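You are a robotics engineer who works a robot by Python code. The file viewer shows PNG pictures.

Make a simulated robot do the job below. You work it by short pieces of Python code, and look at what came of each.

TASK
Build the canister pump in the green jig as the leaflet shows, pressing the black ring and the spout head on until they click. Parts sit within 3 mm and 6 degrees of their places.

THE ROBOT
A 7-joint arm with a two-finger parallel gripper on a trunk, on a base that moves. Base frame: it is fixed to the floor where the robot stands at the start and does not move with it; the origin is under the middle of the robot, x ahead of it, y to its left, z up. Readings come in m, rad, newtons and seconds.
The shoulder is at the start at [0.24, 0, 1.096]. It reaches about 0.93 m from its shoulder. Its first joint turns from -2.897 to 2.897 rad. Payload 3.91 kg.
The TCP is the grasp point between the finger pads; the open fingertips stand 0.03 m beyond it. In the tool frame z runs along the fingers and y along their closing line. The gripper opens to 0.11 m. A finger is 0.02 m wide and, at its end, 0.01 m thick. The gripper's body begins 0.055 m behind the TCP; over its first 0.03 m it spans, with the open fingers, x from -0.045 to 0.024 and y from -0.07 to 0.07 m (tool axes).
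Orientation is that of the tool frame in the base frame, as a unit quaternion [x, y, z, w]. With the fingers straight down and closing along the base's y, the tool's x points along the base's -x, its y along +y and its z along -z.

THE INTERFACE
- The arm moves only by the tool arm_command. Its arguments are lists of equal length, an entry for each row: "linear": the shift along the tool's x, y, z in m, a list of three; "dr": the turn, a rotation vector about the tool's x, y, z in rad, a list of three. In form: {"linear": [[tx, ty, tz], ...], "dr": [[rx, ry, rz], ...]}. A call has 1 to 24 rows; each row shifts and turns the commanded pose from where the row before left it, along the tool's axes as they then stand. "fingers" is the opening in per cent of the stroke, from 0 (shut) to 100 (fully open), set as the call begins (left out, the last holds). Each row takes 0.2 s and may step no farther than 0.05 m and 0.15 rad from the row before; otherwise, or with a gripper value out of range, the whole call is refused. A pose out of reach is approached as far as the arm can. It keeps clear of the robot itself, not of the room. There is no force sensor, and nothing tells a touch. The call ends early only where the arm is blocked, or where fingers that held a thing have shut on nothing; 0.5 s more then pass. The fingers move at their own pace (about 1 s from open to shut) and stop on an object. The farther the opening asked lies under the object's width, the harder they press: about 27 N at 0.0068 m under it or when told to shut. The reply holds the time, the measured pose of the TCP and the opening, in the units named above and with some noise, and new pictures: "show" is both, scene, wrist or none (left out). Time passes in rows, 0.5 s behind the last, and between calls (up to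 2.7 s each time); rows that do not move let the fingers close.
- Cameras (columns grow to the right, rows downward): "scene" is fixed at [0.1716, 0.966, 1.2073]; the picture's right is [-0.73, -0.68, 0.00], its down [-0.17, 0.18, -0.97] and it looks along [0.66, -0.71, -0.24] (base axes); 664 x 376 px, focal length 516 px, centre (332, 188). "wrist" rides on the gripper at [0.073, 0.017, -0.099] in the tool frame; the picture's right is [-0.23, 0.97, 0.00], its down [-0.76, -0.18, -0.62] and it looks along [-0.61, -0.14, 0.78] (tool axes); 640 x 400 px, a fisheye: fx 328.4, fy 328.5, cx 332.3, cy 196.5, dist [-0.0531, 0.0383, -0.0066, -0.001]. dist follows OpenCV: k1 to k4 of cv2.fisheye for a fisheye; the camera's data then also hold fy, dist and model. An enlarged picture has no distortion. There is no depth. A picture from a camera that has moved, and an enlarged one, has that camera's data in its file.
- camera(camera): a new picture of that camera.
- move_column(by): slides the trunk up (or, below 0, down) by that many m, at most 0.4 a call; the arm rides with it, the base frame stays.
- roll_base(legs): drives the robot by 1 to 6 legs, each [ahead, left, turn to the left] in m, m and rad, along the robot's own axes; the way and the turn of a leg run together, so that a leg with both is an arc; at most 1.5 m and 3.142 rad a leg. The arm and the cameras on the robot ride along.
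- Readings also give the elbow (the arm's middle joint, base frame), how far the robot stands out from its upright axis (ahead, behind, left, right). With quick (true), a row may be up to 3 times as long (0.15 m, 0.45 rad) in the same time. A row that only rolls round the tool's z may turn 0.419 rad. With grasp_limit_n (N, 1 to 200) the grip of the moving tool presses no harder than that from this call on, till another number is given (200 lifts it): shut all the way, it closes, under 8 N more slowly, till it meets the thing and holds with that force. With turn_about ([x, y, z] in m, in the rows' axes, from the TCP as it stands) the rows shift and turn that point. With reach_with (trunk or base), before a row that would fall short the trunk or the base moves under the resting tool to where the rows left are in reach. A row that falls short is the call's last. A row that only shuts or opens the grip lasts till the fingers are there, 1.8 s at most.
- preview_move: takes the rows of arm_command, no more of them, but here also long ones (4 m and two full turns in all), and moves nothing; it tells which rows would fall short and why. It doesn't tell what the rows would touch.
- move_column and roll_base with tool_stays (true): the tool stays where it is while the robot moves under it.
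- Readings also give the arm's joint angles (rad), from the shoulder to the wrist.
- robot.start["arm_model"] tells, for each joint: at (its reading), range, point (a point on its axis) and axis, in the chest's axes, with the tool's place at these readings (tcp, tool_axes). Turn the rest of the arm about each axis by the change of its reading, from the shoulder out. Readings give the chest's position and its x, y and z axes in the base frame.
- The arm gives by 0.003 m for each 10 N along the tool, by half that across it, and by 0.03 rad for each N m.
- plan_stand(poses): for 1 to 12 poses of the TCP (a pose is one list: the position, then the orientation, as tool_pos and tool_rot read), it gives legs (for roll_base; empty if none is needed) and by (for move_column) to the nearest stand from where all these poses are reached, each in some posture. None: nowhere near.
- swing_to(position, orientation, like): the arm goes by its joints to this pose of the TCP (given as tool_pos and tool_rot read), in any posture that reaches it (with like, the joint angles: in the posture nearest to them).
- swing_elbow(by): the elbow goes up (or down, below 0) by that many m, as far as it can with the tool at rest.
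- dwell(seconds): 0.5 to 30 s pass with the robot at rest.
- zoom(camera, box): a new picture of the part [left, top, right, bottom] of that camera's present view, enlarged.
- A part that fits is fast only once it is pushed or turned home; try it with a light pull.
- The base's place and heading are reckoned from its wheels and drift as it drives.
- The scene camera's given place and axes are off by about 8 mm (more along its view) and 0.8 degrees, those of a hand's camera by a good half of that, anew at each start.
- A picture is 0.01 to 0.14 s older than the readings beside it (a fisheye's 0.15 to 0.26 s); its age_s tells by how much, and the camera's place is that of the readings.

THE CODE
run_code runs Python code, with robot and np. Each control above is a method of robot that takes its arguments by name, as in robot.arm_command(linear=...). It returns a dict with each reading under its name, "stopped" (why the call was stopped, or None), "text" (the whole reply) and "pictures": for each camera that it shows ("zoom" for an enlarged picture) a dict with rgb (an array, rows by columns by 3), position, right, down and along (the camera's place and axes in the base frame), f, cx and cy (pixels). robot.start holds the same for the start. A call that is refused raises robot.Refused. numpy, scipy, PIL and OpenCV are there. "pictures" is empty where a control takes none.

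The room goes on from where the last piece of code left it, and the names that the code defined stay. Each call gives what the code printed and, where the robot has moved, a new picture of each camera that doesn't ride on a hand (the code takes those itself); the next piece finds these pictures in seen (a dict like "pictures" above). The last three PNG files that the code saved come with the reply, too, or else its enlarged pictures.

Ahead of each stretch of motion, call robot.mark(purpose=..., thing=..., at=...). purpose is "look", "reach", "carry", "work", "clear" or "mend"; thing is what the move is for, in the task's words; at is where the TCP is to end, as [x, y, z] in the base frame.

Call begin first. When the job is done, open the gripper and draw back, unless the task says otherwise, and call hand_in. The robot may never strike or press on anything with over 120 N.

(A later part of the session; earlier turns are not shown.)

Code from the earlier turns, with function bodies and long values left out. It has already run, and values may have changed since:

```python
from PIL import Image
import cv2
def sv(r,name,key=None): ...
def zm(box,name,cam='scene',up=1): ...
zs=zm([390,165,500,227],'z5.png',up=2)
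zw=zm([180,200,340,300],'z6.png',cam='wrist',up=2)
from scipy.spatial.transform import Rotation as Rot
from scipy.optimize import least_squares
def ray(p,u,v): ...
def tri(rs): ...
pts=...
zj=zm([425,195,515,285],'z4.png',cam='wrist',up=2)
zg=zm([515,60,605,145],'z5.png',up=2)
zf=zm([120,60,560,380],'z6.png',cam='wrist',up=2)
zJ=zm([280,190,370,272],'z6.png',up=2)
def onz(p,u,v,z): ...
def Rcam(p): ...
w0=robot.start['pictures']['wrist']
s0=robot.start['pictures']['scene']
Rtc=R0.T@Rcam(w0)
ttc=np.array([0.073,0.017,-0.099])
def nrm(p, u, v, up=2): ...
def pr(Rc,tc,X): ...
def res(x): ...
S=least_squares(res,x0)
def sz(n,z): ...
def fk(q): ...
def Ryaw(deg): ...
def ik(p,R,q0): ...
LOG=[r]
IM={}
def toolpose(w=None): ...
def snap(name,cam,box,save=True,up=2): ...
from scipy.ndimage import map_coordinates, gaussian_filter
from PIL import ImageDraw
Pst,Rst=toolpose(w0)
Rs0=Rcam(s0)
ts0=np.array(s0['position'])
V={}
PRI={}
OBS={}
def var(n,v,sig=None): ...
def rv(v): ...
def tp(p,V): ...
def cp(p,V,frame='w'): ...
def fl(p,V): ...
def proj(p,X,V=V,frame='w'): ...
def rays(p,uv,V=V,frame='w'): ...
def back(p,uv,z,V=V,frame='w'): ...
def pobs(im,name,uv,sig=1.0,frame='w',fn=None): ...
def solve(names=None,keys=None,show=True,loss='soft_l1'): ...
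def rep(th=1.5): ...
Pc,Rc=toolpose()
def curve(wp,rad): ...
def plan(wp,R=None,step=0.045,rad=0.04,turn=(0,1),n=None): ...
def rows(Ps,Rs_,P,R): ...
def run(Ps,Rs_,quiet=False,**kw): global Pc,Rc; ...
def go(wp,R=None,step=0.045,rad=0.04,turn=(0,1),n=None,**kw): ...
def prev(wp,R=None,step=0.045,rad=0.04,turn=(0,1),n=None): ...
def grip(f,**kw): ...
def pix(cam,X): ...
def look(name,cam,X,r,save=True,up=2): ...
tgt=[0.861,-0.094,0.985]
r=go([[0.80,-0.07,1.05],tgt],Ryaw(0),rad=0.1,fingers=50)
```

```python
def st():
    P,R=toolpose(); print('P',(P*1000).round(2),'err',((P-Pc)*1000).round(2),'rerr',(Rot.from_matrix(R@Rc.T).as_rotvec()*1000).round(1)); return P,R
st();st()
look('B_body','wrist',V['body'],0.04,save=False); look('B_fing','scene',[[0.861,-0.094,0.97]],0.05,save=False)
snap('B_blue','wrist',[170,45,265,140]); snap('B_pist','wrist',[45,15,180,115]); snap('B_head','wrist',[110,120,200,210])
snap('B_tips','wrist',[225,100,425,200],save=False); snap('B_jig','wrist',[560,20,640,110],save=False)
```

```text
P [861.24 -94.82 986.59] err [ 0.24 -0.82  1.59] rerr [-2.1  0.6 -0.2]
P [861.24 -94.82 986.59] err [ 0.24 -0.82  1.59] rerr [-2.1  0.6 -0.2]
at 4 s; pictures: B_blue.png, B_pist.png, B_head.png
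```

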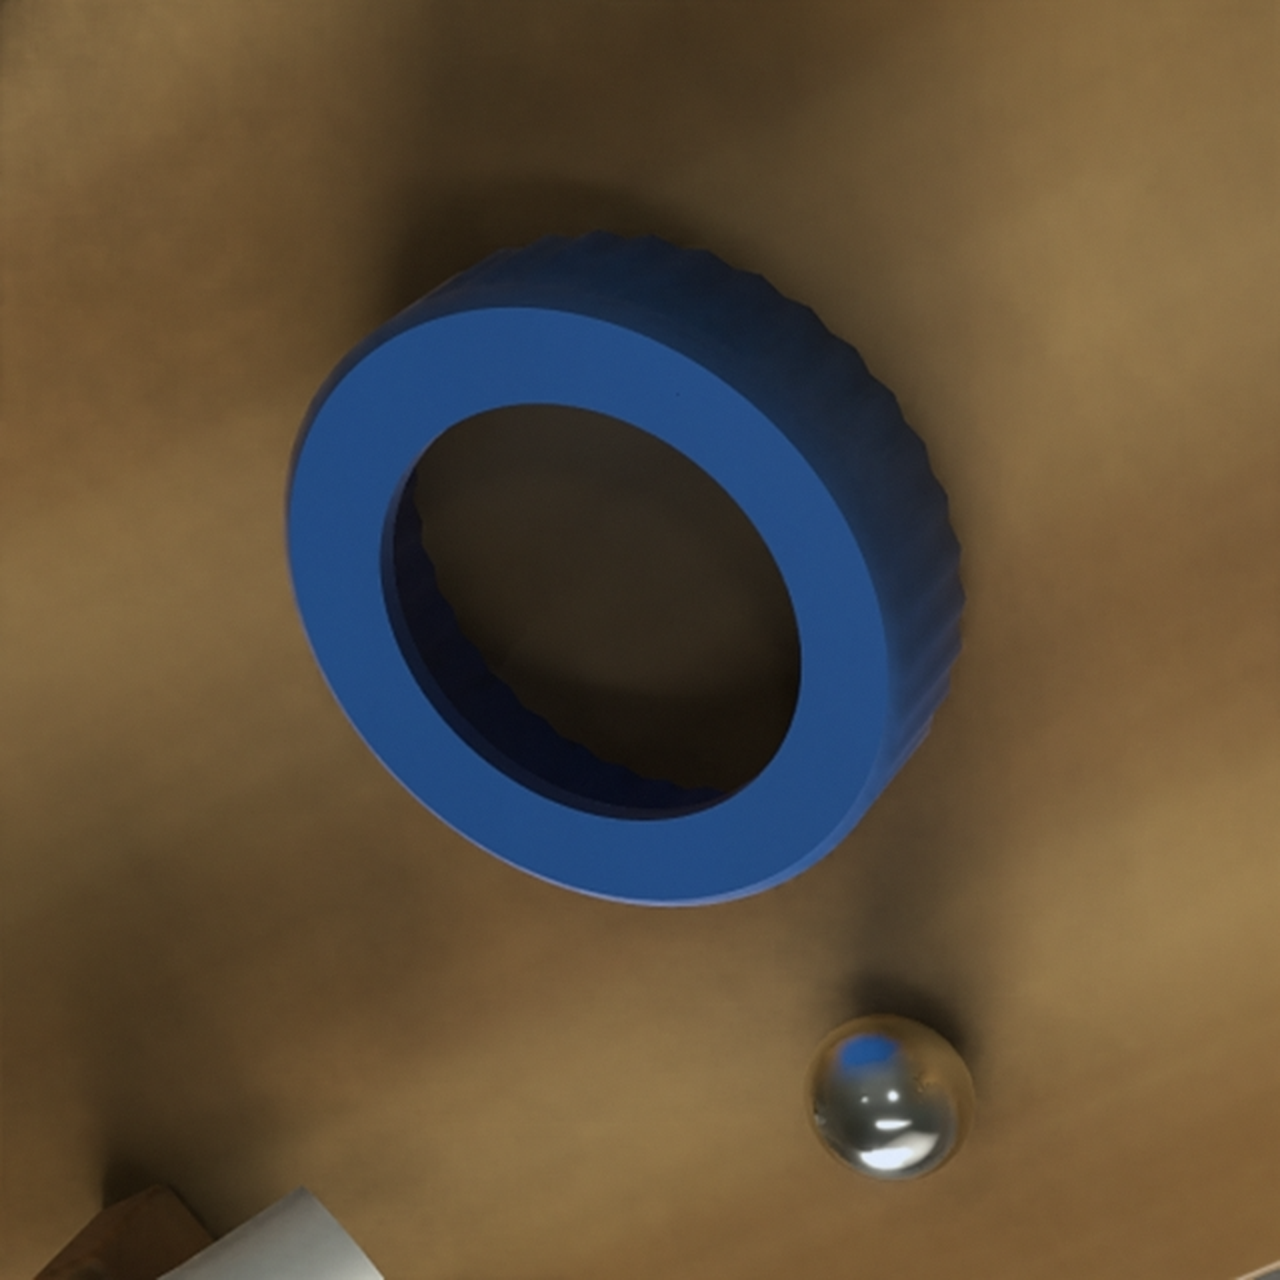

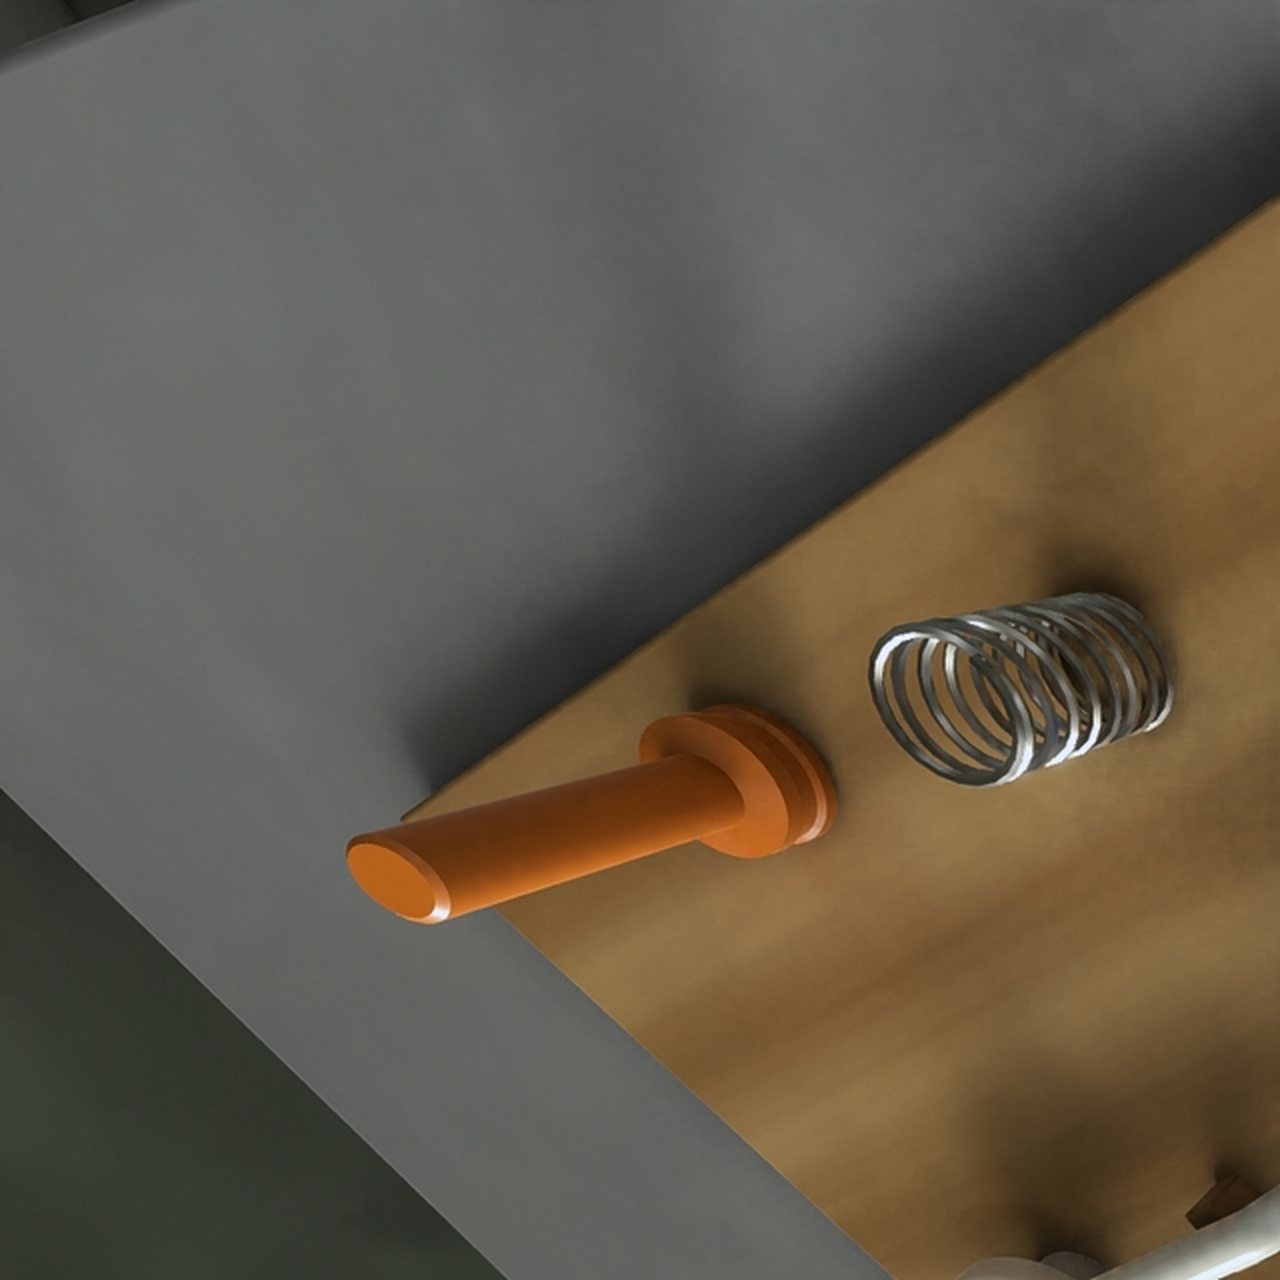

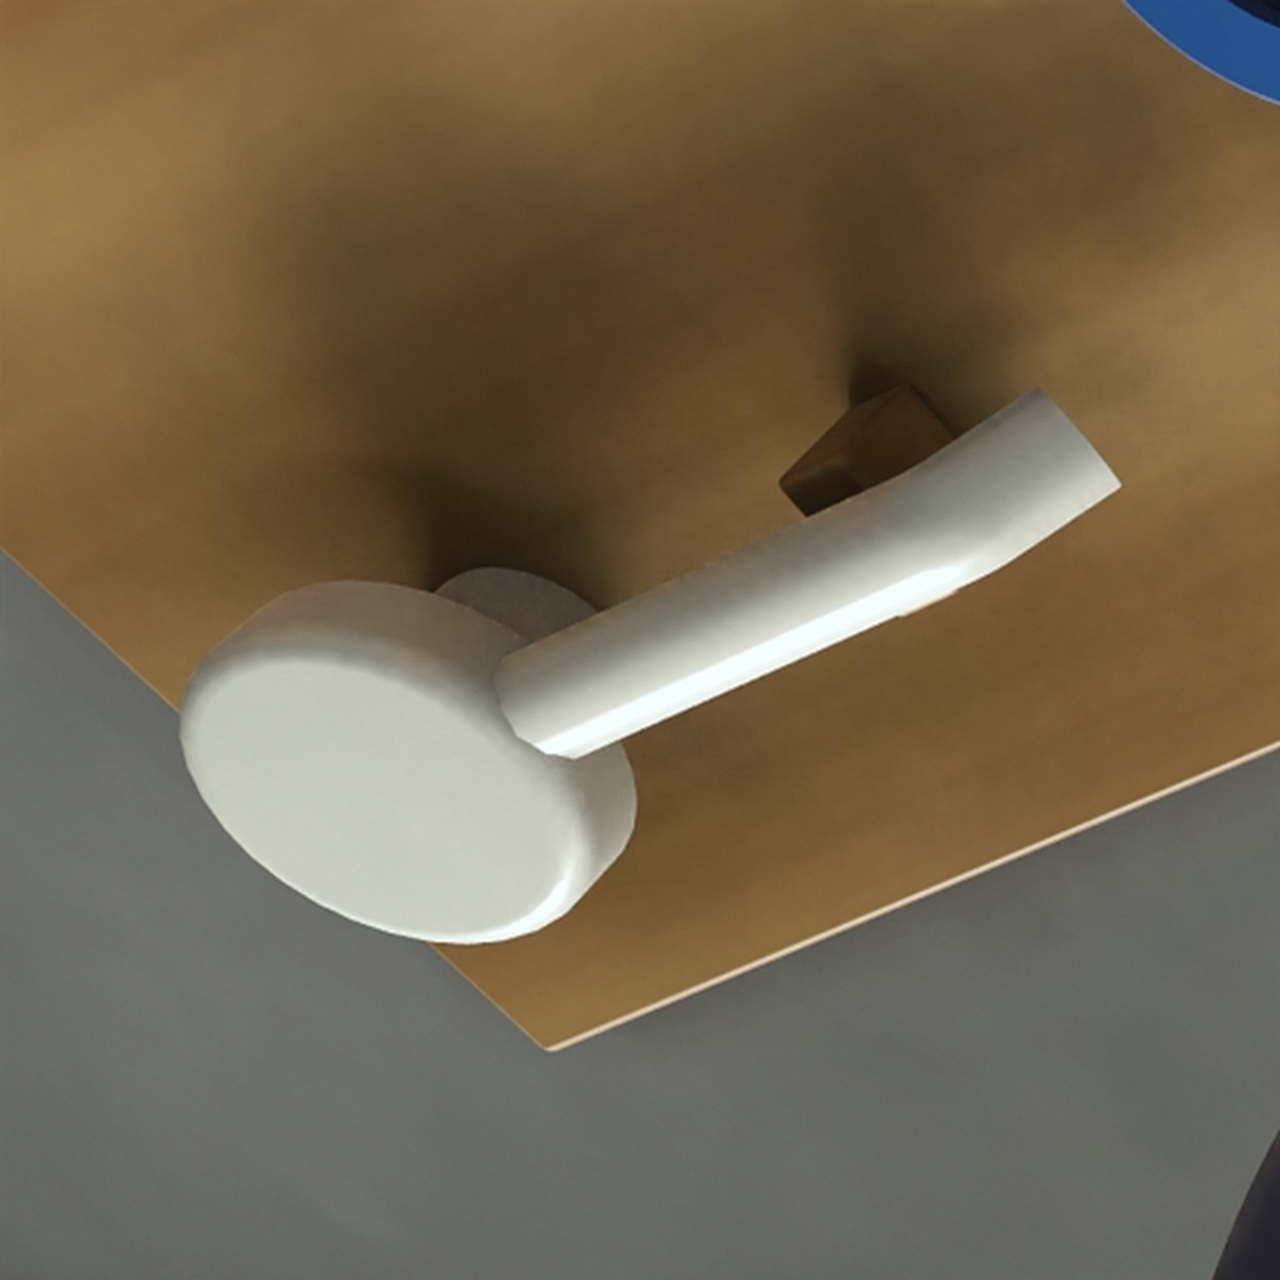

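```python
def cpts(c,th): return np.c_[c[0]+c[3]*np.cos(th),c[1]+c[3]*np.sin(th),np.full(len(th),c[2])]
def cres(p,E,c,V,frame='w'):
    def g(E): return np.linalg.norm(back(p,E,c[2],V,frame)[:,:2]-c[:2],axis=1)-c[3]
    n=len(E); G=g(np.vstack([E,E+[0.3,0],E+[0,0.3]])); g0=G[:n]
    return g0/(np.hypot(G[n:2*n]-g0,G[2*n:]-g0)/0.3)
def edges(p,U,N,w,pol,ch=None):
    im=gaussian_filter(p['rgb'].astype(float),(0.6,0.6,0)); s=np.arange(-w-0.5,w+0.51,0.25)
    Q=U[:,None,:]+N[:,None,:]*s[None,:,None]
    I=np.stack([map_coordinates(im[...,k],[Q[...,1]-0.5,Q[...,0]-0.5],order=3,mode='nearest') for k in range(3)],-1)
    G=np.gradient(I,axis=1)*4
    g=np.linalg.norm(G,axis=2) if pol==0 else pol*(G@np.array(ch if ch is not None else [.58,.58,.58]))
    k=g.argmax(1); i=np.arange(len(U)); kk=np.clip(k,1,len(s)-2); a,b,c=g[i,kk-1],g[i,kk],g[i,kk+1]
    d=s[kk]+0.25*0.5*(a-c)/np.minimum(a-2*b+c,-1e-9); H,W=im.shape[:2]
    E=U+N*np.clip(d,-w-1,w+1)[:,None]; ok=(k==kk)&(b>2)&(E[:,0]>2)&(E[:,0]<W-2)&(E[:,1]>2)&(E[:,1]<H-2)
    return E,ok
EDG={}
def findc(im,c,pol,uv=None,w=5,frame='w',arcs=None,ch=None,n=90,fixr=False,mask=None):
    p=IM[im]; c=np.array(c,float)
    if uv is not None: c[:2]=back(p,np.array(uv)/2,c[2],V,frame)[0,:2]
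    th=np.linspace(0,2*np.pi,n,endpoint=False) if arcs is None else np.concatenate([np.radians(np.arange(a,b,360/n)) for a,b in arcs])
    for ww in (w,max(w/2,1.5),1.5):
        U=proj(p,cpts(c,th),V,frame); T=proj(p,cpts(c,th+0.01),V,frame)-U; N=np.c_[T[:,1],-T[:,0]]; N/=np.linalg.norm(N,axis=1)[:,None]
        N*=np.sign(np.sum(N*(U-proj(p,c[:3],V,frame)),1))[:,None]
        E,ok=edges(p,U,N,ww,pol,ch)
        if mask is not None: ok&=mask(E[:,0]*2,E[:,1]*2)
        E=E[ok]; r0=c[3]
        S=least_squares(lambda x:np.r_[cres(p,E,np.array([x[0],x[1],c[2],x[2]]),V,frame),(x[2]-r0)*(1e6 if fixr else 0)],c[[0,1,3]],loss='soft_l1' if ww==w else 'cauchy',f_scale=0.4,x_scale=1e-3); c[[0,1,3]]=S.x
    f=S.fun[:-1]; E=E[np.abs(f)<0.7]
    print(im,'n',len(E),'/',len(th),'rms',np.sqrt(np.mean(f[np.abs(f)<0.7]**2)).round(2),(c*1000).round(2))
    return E,c
def cobs(im,name,pol,uv=None,w=5,frame='w',arcs=None,ch=None,fn=None,sig=0.2,r=None,**kw):
    fn=fn or (lambda V:V[name]); c=np.array(fn(V),float)
    if r: c[3]=r
    print(name,end=' '); E,c=findc(im,c,pol,uv,w,frame,arcs,ch,**kw); p=IM[im]; EDG[(im,name)]=(E,fn,frame)
    E2=E[::max(1,len(E)//30)]; s=sig*np.sqrt(len(E2)/2)
    OBS[(im,name)]=lambda V:cres(p,E2,np.asarray(fn(V)),V,frame)/s
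    return c
def sheet(keys,fn='sheet.png',sz=420,cols=3):
    out=Image.new('RGB',(sz*cols,sz*((len(keys)+cols-1)//cols)))
    for i,k in enumerate(keys):
        E,f,fr=EDG[k]; p=IM[k[0]]; U=proj(p,cpts(f(V),np.linspace(0,2*np.pi,60)),V,fr) if f else E
        A=np.vstack([E,U]); c=(A.min(0)+A.max(0))/2; h=int(np.max(A.max(0)-A.min(0))*0.6+4); o=(c-h).astype(int); s=sz/(2*h)
        t=Image.fromarray(p['rgb']).crop((o[0],o[1],o[0]+2*h,o[1]+2*h)).resize((sz,sz),Image.BICUBIC); d=ImageDraw.Draw(t)
        if f:
            for u in (U-o)*s: d.ellipse([u[0]-1,u[1]-1,u[0]+1,u[1]+1],fill=(0,255,0))
        for u in (E-o)*s: d.ellipse([u[0]-1,u[1]-1,u[0]+1,u[1]+1],fill=(255,0,0))
        d.text((3,3),str(k),fill=(255,255,0)); out.paste(t,(i%cols*sz,i//cols*sz))
    out.save(fn)
for k,r_ in dict(black=0.0064,tube=0.004,blue=0.015,body=0.0133).items(): var(k,list(V[k][:3])+[r_])
cobs('S_tray','black',1,(737,580),3);cobs('O_tray','black',1,(709,579),3);cobs('A_tray','black',1,(544,483),3,ch=[0,0,1])
cobs('S_tray','tube',1,(685,627),2);cobs('O_tray','tube',1,(826,536),3);cobs('A_tray','tube',1,(690,417),3)
for im,uv in [('S_tray',(601,437)),('O_tray',(594,803)),('A_tray',(413,831)),('B_blue',(591,611))]: cobs(im,'blue',1,uv,6 if im[0]=='B' else 3,ch=[0,0,1])
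var('hold',list(back(IM['A_tray'],np.array([878,900])/2,0.86)[0])+[0.0215]); 
cobs('A_tray','hold',-1,(878,900),4,arcs=[(90,250)],ch=[1,0,0]);cobs('B_body','hold',-1,(617,412),8,arcs=[(100,250)],ch=[1,0,0]);cobs('S_tray','hold',-1,(292,378),3,arcs=[(20,230)],ch=[1,0,0])
cobs('A_tray','body',-1,(836,1147),4);cobs('B_body','body',-1,(601,752),8)
pobs('B_blue','ball',(890,1097),1.5); pobs('B_body','corner',(1157,439),2); pobs('B_pist','spring',(952,707),1.5)
var('pist',[0.79,-0.3,0.88]); pobs('B_pist','pist',(392,881)); pobs('S_tray','pist',(1078,149),0.5)
var('head',[0.9,-0.32,0.836]); pobs('B_head','head',(381,797),3); pobs('S_tray','head',(666,251),1)
for s in (0,1,2): var('e%d'%s,np.zeros(6),[0.0005]*3+[0.001]*3)
solve(); rep(); sheet(list(EDG),cols=4,sz=350)
for n in ['B_tips','B_jig']: Image.fromarray(IM[n]['rgb']).resize((1280,1280),Image.LANCZOS).save(n+'.png')
```

```text
black S_tray n 90 / 90 rms 0.09 [ 777.43 -134.98  824.68    6.26]
black O_tray n 90 / 90 rms 0.05 [ 778.16 -135.48  824.68    6.41]
black A_tray n 90 / 90 rms 0.08 [ 777.92 -135.46  824.68    6.45]
tube S_tray n 90 / 90 rms 0.06 [ 771.38 -104.22  823.19    3.71]
tube O_tray n 90 / 90 rms 0.06 [ 772.24 -104.74  823.19    3.82]
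tube A_tray n 90 / 90 rms 0.06 [ 771.94 -104.88  823.19    3.84]
blue S_tray n 90 / 90 rms 0.14 [ 843.05 -189.79  829.95   14.88]
blue O_tray n 90 / 90 rms 0.07 [ 844.35 -191.17  829.95   14.99]
blue A_tray n 90 / 90 rms 0.08 [ 844.05 -190.76  829.95   14.96]
blue B_blue n 86 / 90 rms 0.13 [ 845.38 -193.51  829.95   15.09]
hold A_tray n 40 / 40 rms 0.12 [861.35 -93.72 860.    21.86]
hold B_body n 38 / 38 rms 0.22 [861.94 -95.58 860.    22.  ]
hold S_tray n 53 / 53 rms 0.14 [861.56 -94.9  860.    21.86]
body A_tray n 75 / 90 rms 0.16 [861.34 -93.86 925.79  13.66]
body B_body n 59 / 90 rms 0.33 [861.96 -95.65 925.79  13.88]
cost 27.5
  sr [ 5.51 12.75 -5.23] +- [2.36 1.94 2.62]
  st [-3.86  0.01  6.51] +- [3.3  3.62 2.87]
  wr [3.76 7.71 2.72] +- [2.31 1.92 2.39]
  wt [-5.21  2.85  9.78] +- [0.5  0.43 1.62]
  b0 [ 4.   -3.26  3.12] +- [1.14 1.57 1.81]
  black [ 778.8  -137.32  824.92    6.43] +- [0.68 0.71 1.77 0.05]
  tube [ 772.9  -106.64  823.29    3.83] +- [0.65 0.67 1.76 0.04]
  blue [ 845.28 -193.23  830.11   15.06] +- [0.82 0.8  1.81 0.05]
  ball [ 889.59 -193.46  818.67] +- [0.97 0.91 1.92]
  spring [ 791.34 -227.82  859.96] +- [0.84 1.   1.84]
  corner [892.38 -44.94 810.27] +- [0.88 0.72 1.87]
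  jc [807.22 168.39 815.25] +- [1.26 1.03 2.05]
  jc2 [809.67 285.18 815.28] +- [1.19 1.31 2.09]
  body [861.52 -95.15 926.99  13.73] +- [0.67 0.54 1.71 0.06]
  fg [ 9.73 55.82 29.66] +- [0.19 0.35 1.48]
  hold [861.87 -95.33 860.99  21.87] +- [0.7  0.6  1.73 0.09]
  pist [ 792.06 -300.91  885.53] +- [0.93 1.24 1.83]
  head [ 901.87 -314.65  839.41] +- [1.38 1.75 2.09]
  e0 [ 0.04 -0.03 -0.28  0.3   0.21  0.19] +- [0.5  0.5  0.46 0.93 0.88 0.99]
  e1 [-0.1  -0.24  0.43 -1.01 -1.27  0.35] +- [0.46 0.46 0.39 0.9  0.99 0.9 ]
  e2 [ 0.07  0.28 -0.14  0.47  1.17 -0.81] +- [0.47 0.47 0.46 0.91 1.11 0.99]
at 4 s; pictures: sheet.png, B_tips.png, B_jig.png
```

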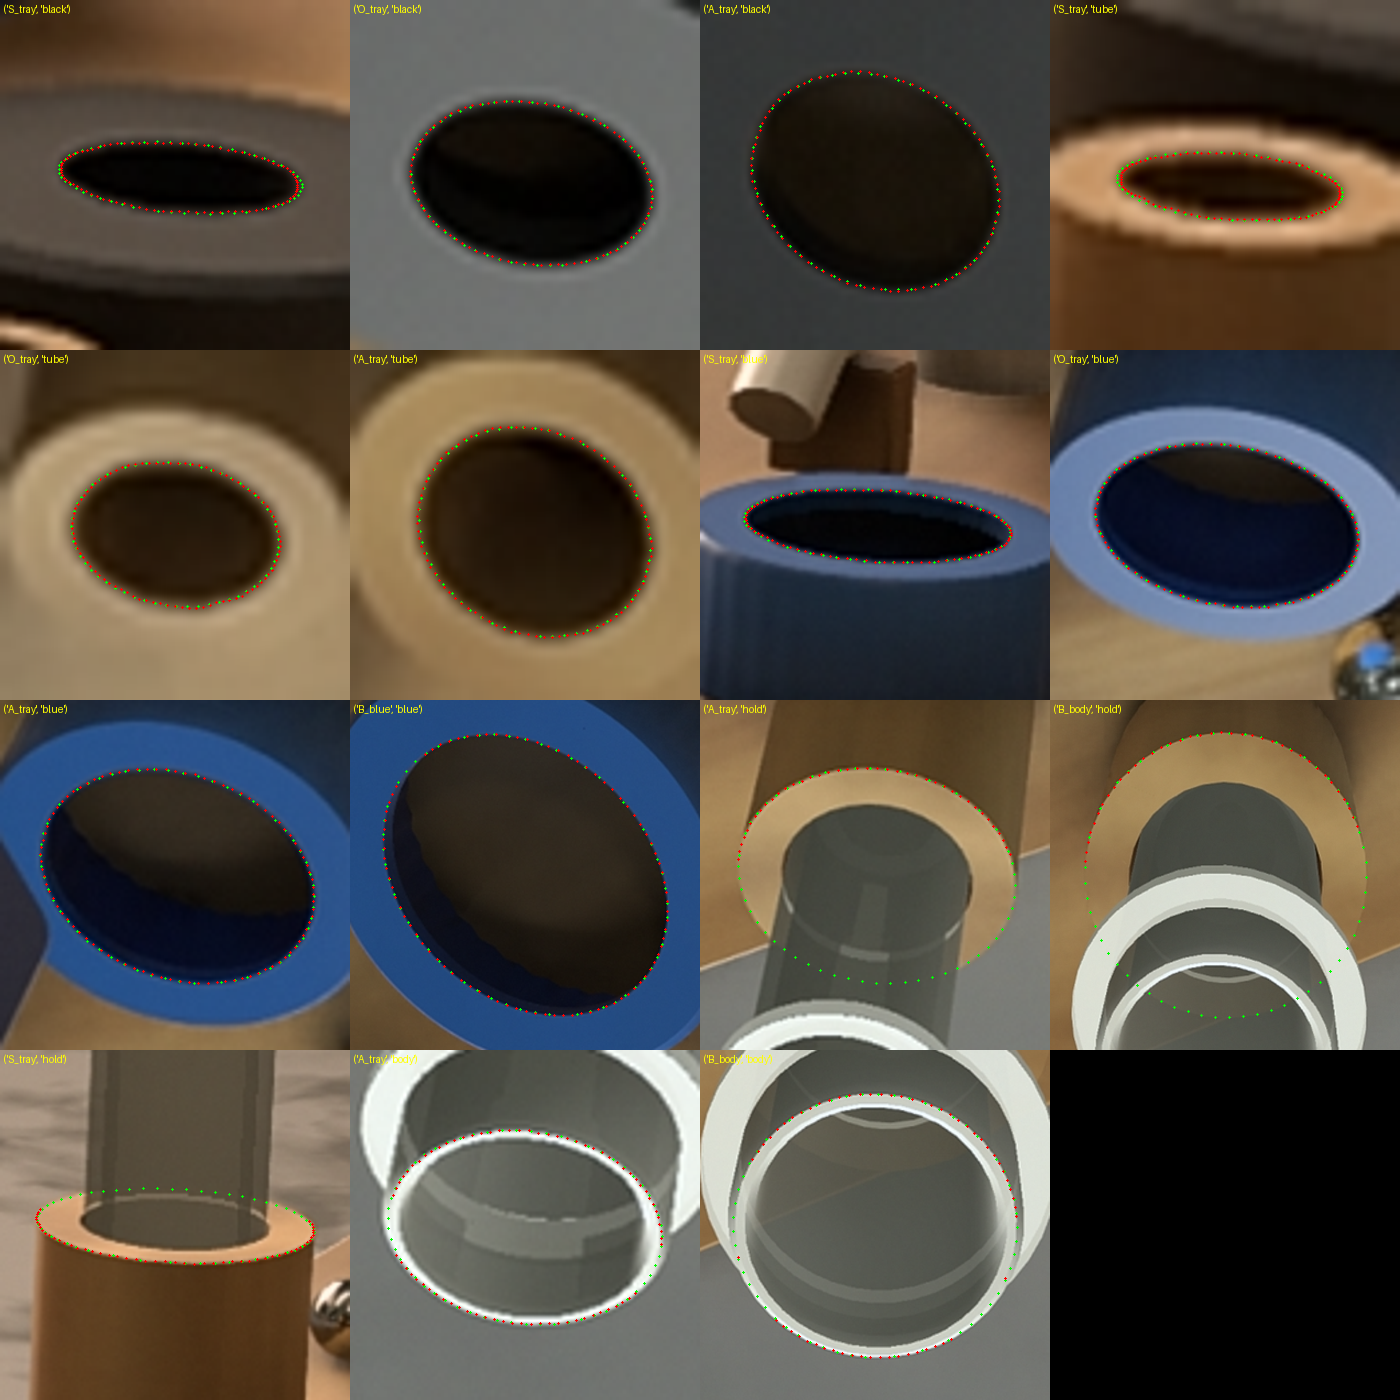

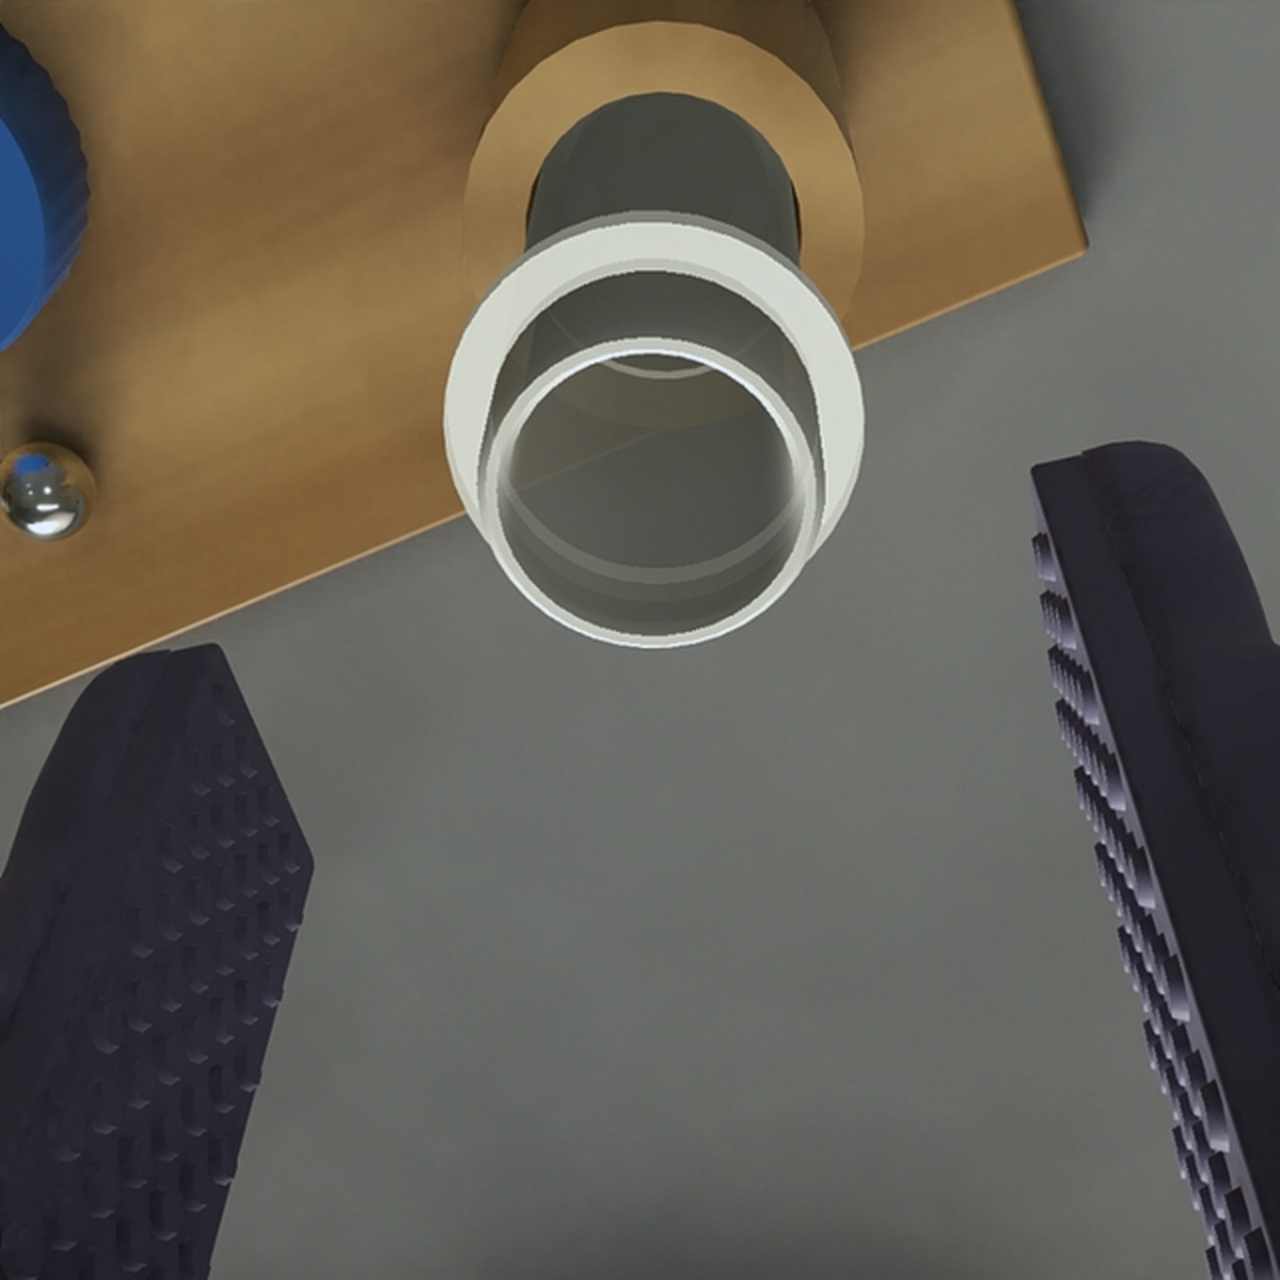

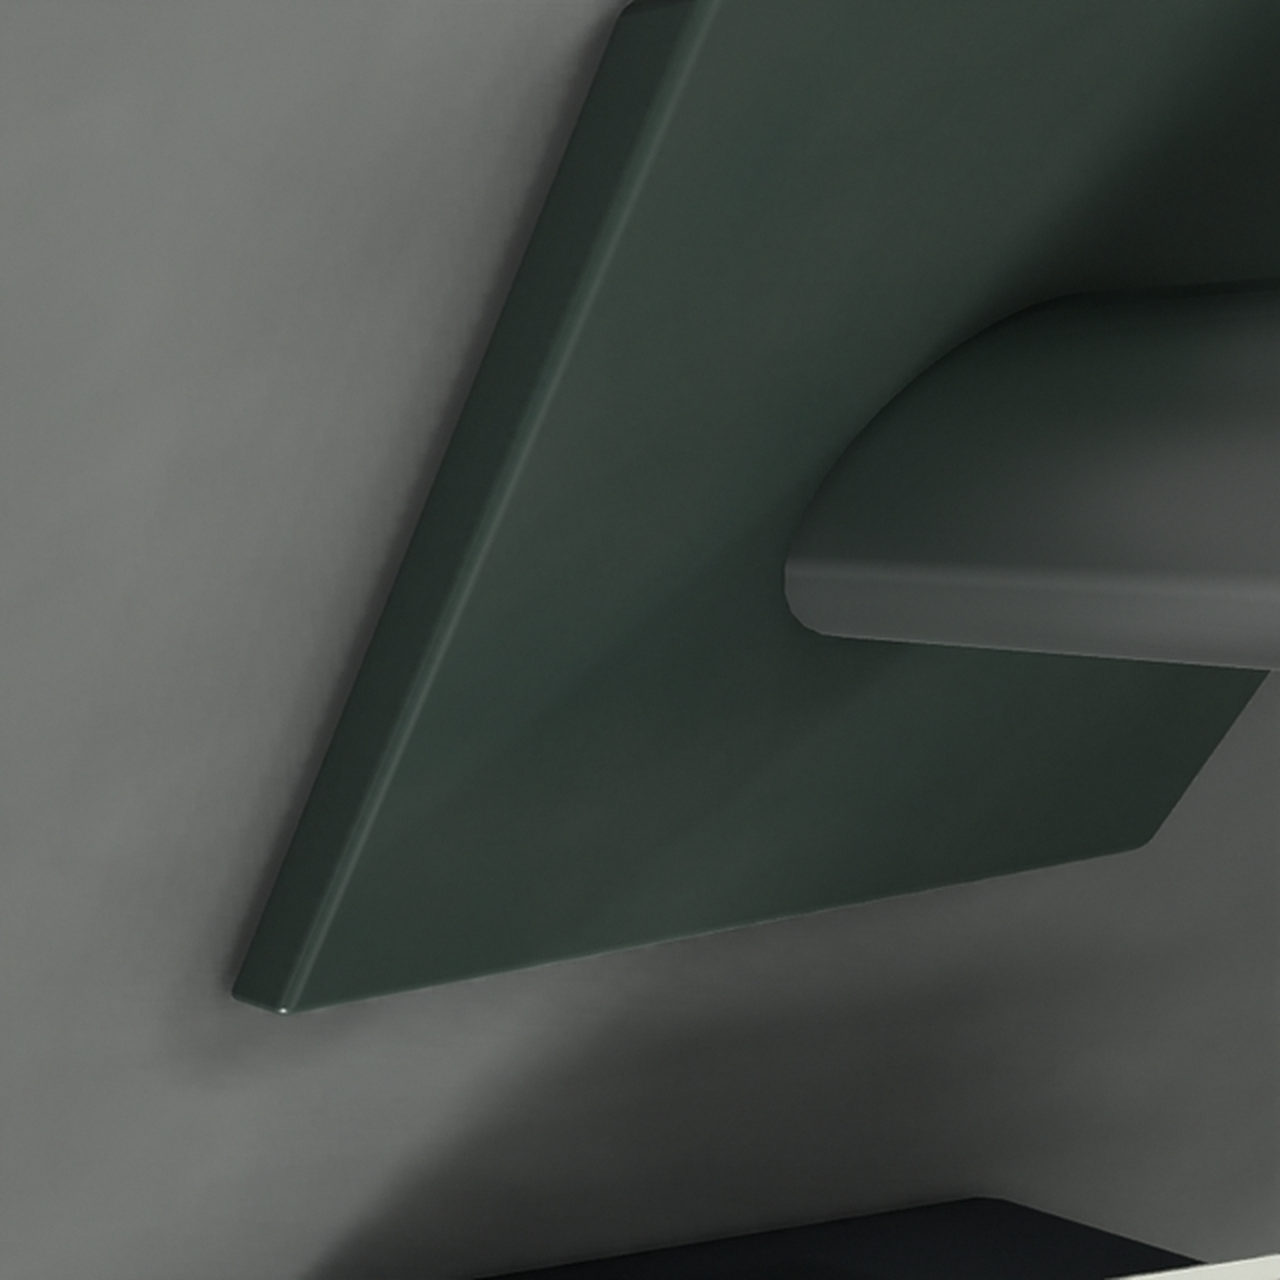

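```python
PRI['fg']=(np.array([0.01,0.0555,0.03]),np.array([0.0007,0.0007,0.0001]))
var('gB',[0.02765],0.0003)
def fobs(im,sx,sy,uv,g,sig=1.0):
    pobs(im,'f%d%d'%(sx,sy),uv,sig,'t',lambda V,s=np.array([sx,sy,1]):(V['fg']-[0,V[g][0],0])*s)
fobs('B_tips',1,1,(1031,467),'gB');fobs('B_tips',1,-1,(217,643),'gB');fobs('B_tips',-1,-1,(315,864),'gB')
fobs('B_fing',-1,-1,(691,417),'gB');fobs('B_fing',1,-1,(771,428),'gB',1.5);fobs('B_fing',1,1,(616,470),'gB')
look('S_jig6','scene',[[0.868,0.226,0.93]],0.02)
var('jig',list(back(IM['S_jig'],np.array([664,519])/2,0.8155)[0,:2])+[0.925,0.0187])
from scipy.optimize import brentq
def zat(im,xy,v): return brentq(lambda z:proj(IM[im],np.array([xy[0],xy[1],z]))[1]-v/2,0.7,1.2)
V['jig'][2]=zat('S_jig',V['jig'],77); print(V['jig'])
var('jb',[0.8155]); 
cobs('S_jig6','jig',-1,None,4)
jbf=lambda V:np.array([V['jig'][0],V['jig'][1],V['jb'][0],V['jig'][3]])
cobs('B_jig','jb',0,None,8,arcs=[(200,340)],fn=jbf,sig=1.0)
solve(show=['sr','st','wr','wt','body','hold','jig','jb','fg','gB','e1','e2','ball']); rep()
b=V['body']; print('flange top',zat('S_tray',b,133),'flange bottom',zat('S_tray',b,144),'tray',zat('S_tray',b,603))
sheet([('S_jig6','jig'),('B_jig','jb')])
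```

```text
[0.8661 0.2266 0.9209 0.0187]
jig S_jig6 n 89 / 90 rms 0.31 [866.55 226.26 920.86  18.6 ]
jb B_jig n 34 / 35 rms 0.2 [867.07 224.59 815.5   18.42]
cost 31.3
  sr [ 7.38 13.47 -4.62] +- [2.03 1.68 2.2 ]
  st [-4.62  0.26  8.37] +- [2.89 3.43 2.16]
  wr [3.03 7.99 2.62] +- [2.03 1.79 1.95]
  wt [-5.69  2.68 10.49] +- [0.37 0.3  0.52]
  ball [ 890.24 -193.67  817.28] +- [0.8  0.85 0.97]
  body [862.1  -95.27 925.9   13.75] +- [0.53 0.49 0.62 0.05]
  fg [ 9.7  55.64 30.  ] +- [0.1  0.25 0.1 ]
  hold [862.38 -95.38 859.92  21.89] +- [0.57 0.55 0.68 0.09]
  e1 [-0.1  -0.22  0.43 -1.21 -1.13  0.09] +- [0.46 0.45 0.39 0.9  0.95 0.86]
  e2 [ 0.07  0.25 -0.2   0.66  1.05 -0.49] +- [0.46 0.46 0.46 0.92 1.05 0.92]
  gB [27.55] +- [0.19]
  jig [867.59 225.82 920.15  18.64] +- [0.87 1.1  0.82 0.11]
  jb [814.09] +- [1.35]
flange top 0.912215052007928 flange bottom 0.9098768260530331 tray 0.8103082889384774
at 4 s; pictures: S_jig6.png, sheet.png
```

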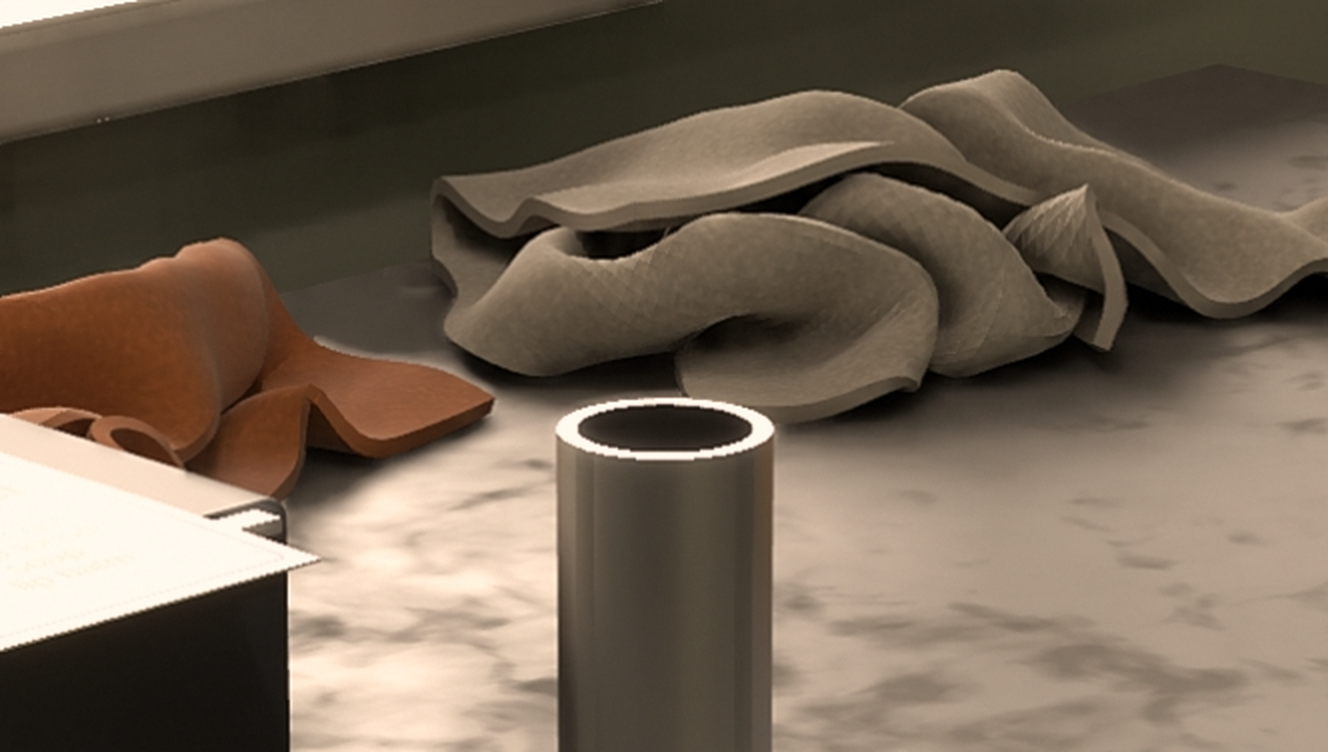

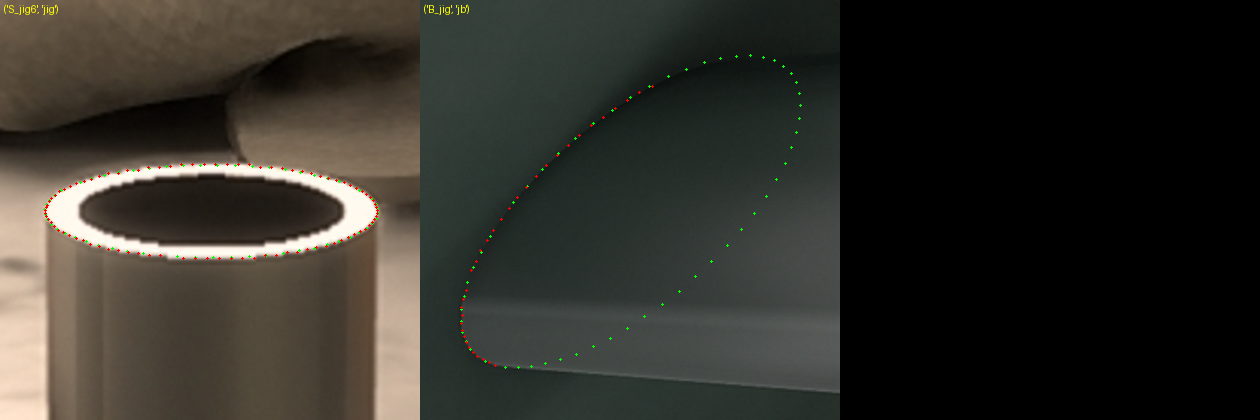

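```python
OFF=np.array([0.0003,-0.0006,0.0014])
go([np.array([0.8622,-0.0953,0.944])-OFF],step=0.02)
look('C_body','wrist',V['body'][:3],0.035,save=False); look('C_blue','wrist',V['blue'][:3],0.03,save=False)
grip(0)
look('D_body','wrist',V['body'][:3],0.03); look('D_s','scene',V['body'][:3],0.04); look('D_blue','wrist',V['blue'][:3],0.03,save=False);
```

```text
#3 t 5.3 rows 4 stop None P [861.06 -94.77 942.2 ] err [-0.84 -0.07 -0.4 ] rerr [-0.2  2.7  2. ] read-P [-0.4  0.2  1.7] w 0.0545
#4 t 6.5 rows 1 stop None P [861.26 -94.97 942.58] err [-0.64 -0.27 -0.02] rerr [-0.3  1.8  2.2] read-P [-0.4  0.2  1.7] w 0.0273
at 7 s; pictures: scene, D_body.png, D_s.png
```

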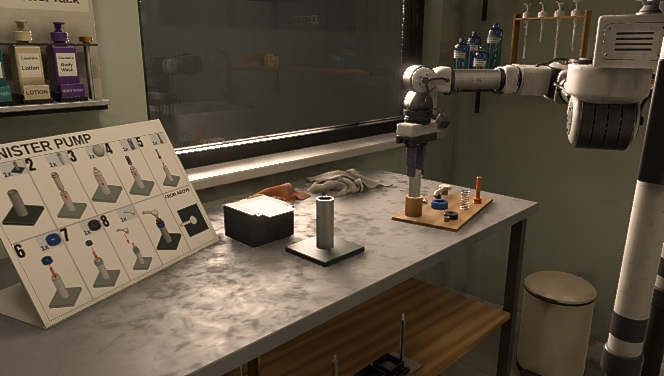

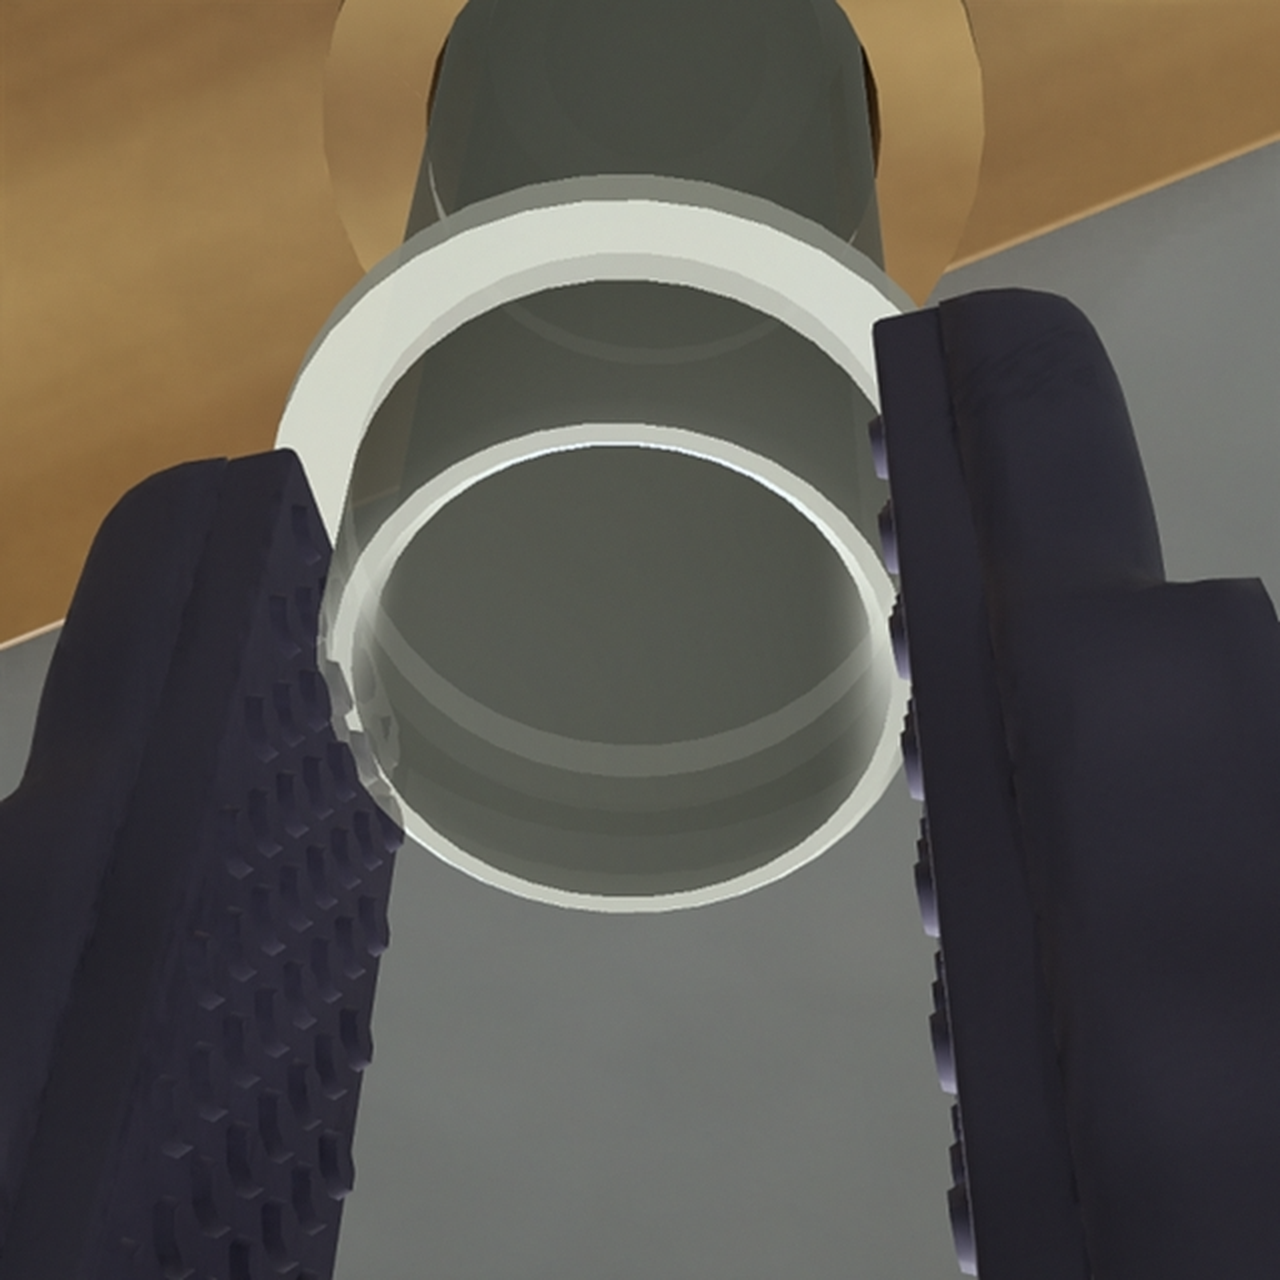

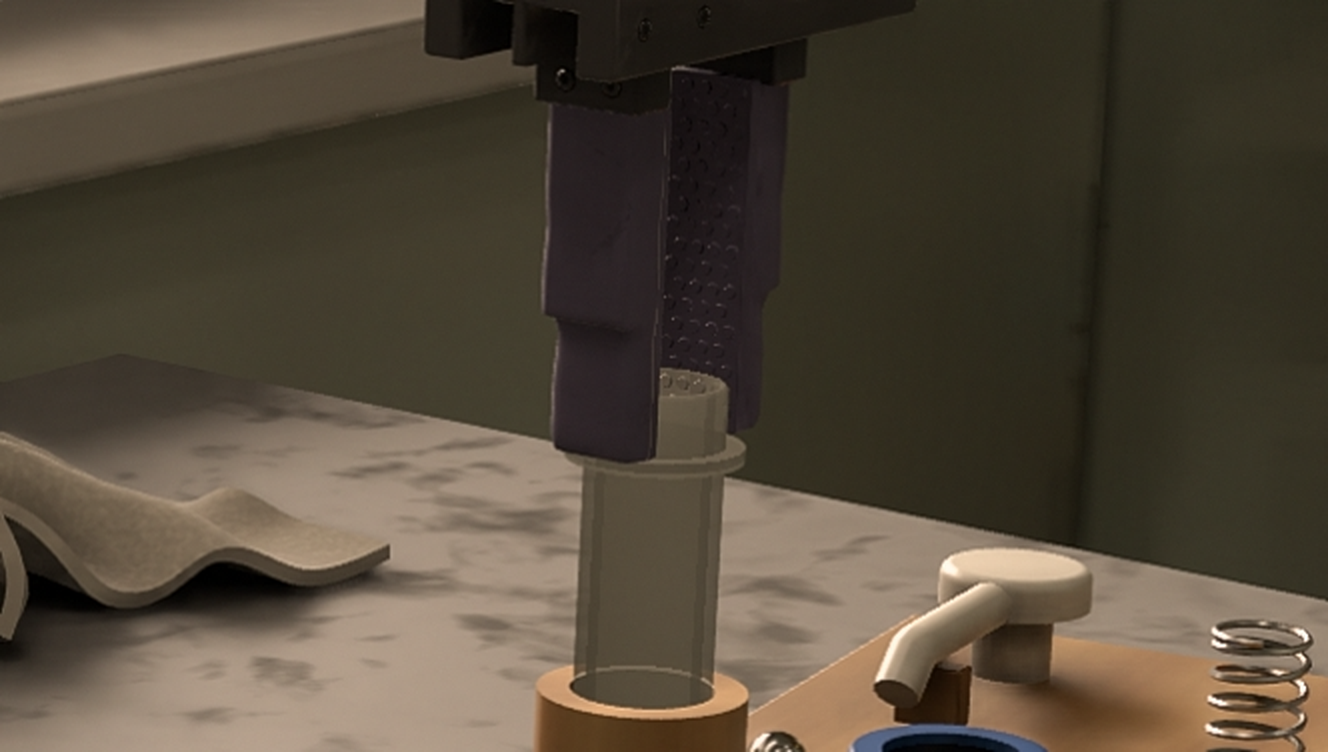

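```python
def newstop(s=None):
    s=s or len(LOG)
    if 'e%d'%s not in V: var('e%d'%s,np.zeros(6),[0.0007]*3+[0.0015]*3)
    return 'e%d'%s
for s in (0,1,2): PRI['e%d'%s]=(np.zeros(6),np.array([0.0007]*3+[0.0015]*3))
newstop(3);newstop(4)
var('t1',[0.024,0.055,-0.066]);var('t2',[0.024,0.03,-0.066]);var('t3',[0.024,-0.03,-0.066])
for im,l in dict(O_fing=[(735,160),(774,157),(865,147)],A_fing=[(667,35),(731,32),(878,22)],B_fing=[(643,16),(702,7)],D_s=[(645,29),(705,17)],O_all=[(1181,774),(841,816),(178,896)]).items():
    for i,uv in enumerate(l): pobs(im,'t%d'%(i+1),uv,0.6 if im!='O_all' else 1.5,'t')
cobs('C_blue','blue',1,None,10,ch=[0,0,1]);cobs('D_blue','blue',1,None,10,ch=[0,0,1])
cobs('C_body','body',-1,(622,667),6)
var('gD',[0.04125],0.0003); fobs('D_body',1,1,(872,321),'gD');fobs('D_body',1,-1,(293,448),'gD');fobs('D_s',1,1,(655,458),'gD')
import time;t=time.time()
solve(show=['sr','st','wr','wt','body','hold','jig','jb','fg','gB','gD','e1','e2','e3','e4','t1','t2','t3']); rep();print(time.time()-t)
for s in (2,3,4):
    r=LOG[s-1]; P=r['P']+V['e%d'%s][:3]; print(s,'fit-cmd',(P-r['Pc'])*1000,'read-cmd',(np.array(r['tool_pos'])-r['Pc'])*1000,'cam-cmd',(r['P']-r['Pc'])*1000, r['tool_rot'], r['joint angles'],r['chest position'])
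sheet([('C_blue','blue'),('D_blue','blue'),('C_body','body')])
```

```text
blue C_blue n 3 / 90 rms 0.07 [ 846.66 -194.11  828.79   15.15]
blue D_blue n 88 / 90 rms 0.13 [ 844.6  -191.77  828.79   15.01]
body C_body n 36 / 90 rms 0.31 [857.63 -93.61 925.9   13.09]
cost 136.6
  sr [ 7.02 16.21 -3.4 ] +- [1.87 1.66 2.18]
  st [-6.65  1.32  9.01] +- [3.04 3.52 2.01]
  wr [ 1.83 11.95  2.47] +- [1.83 1.84 1.88]
  wt [-5.98  2.61  9.81] +- [0.36 0.27 0.44]
  body [861.63 -94.77 924.41  13.76] +- [0.46 0.44 0.61 0.05]
  fg [ 9.72 55.79 30.  ] +- [0.09 0.2  0.1 ]
  hold [861.5  -94.76 858.66  21.94] +- [0.48 0.47 0.67 0.09]
  e1 [-0.65  0.25 -0.11 -2.21 -1.83  1.27] +- [0.62 0.55 0.44 1.05 1.08 1.22]
  e2 [-0.38  0.71 -1.35  0.75  1.28  0.8 ] +- [0.42 0.42 0.5  1.07 1.2  1.24]
  gB [27.62] +- [0.16]
  jig [866.11 227.16 918.95  18.63] +- [0.85 1.1  0.81 0.11]
  jb [813.12] +- [1.2]
  e3 [  0.89  -0.82   3.43  25.05   5.04 -21.6 ] +- [0.44 0.43 0.62 1.82 3.62 4.54]
  e4 [ 0.18 -0.11  0.19 -1.36 -0.98  0.38] +- [0.44 0.45 0.53 1.22 1.31 1.38]
  t1 [ 22.96  46.09 -64.23] +- [0.29 0.3  0.35]
  t2 [ 22.86  25.25 -64.07] +- [0.31 0.28 0.35]
  t3 [ 22.59 -25.66 -64.11] +- [0.42 0.56 0.37]
  gD [41.22] +- [0.17]
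('C_blue', 'blue') 5.07 [6.3 5.3 3.2]
6.976201772689819
2 fit-cmd [-0.1489 -0.1179  0.2378] read-cmd [0.  0.1 1. ] cam-cmd [ 0.2352 -0.8238  1.5909] [0.001, 1.0, 0.0, -0.001] [1.145, 1.742, -1.415, 2.047, -1.346, 1.63, -2.22] [0.3395, -0.0498, 1.0966]
3 fit-cmd [ 0.0563 -0.8911  3.0342] read-cmd [-1.2  0.1  1.3] cam-cmd [-0.8374 -0.0708 -0.3966] [0.001, 1.0, 0.0, -0.001] [1.145, 1.691, -1.501, 2.07, -1.429, 1.578, -2.213] [0.3396, -0.0499, 1.0966]
4 fit-cmd [-0.4605 -0.3845  0.1613] read-cmd [-1.  -0.1  1.7] cam-cmd [-0.6392 -0.2696 -0.0248] [0.001, 1.0, 0.0, -0.001] [1.145, 1.691, -1.499, 2.07, -1.429, 1.578, -2.213] [0.3395, -0.0499, 1.0966]
at 7 s; pictures: sheet.png
```

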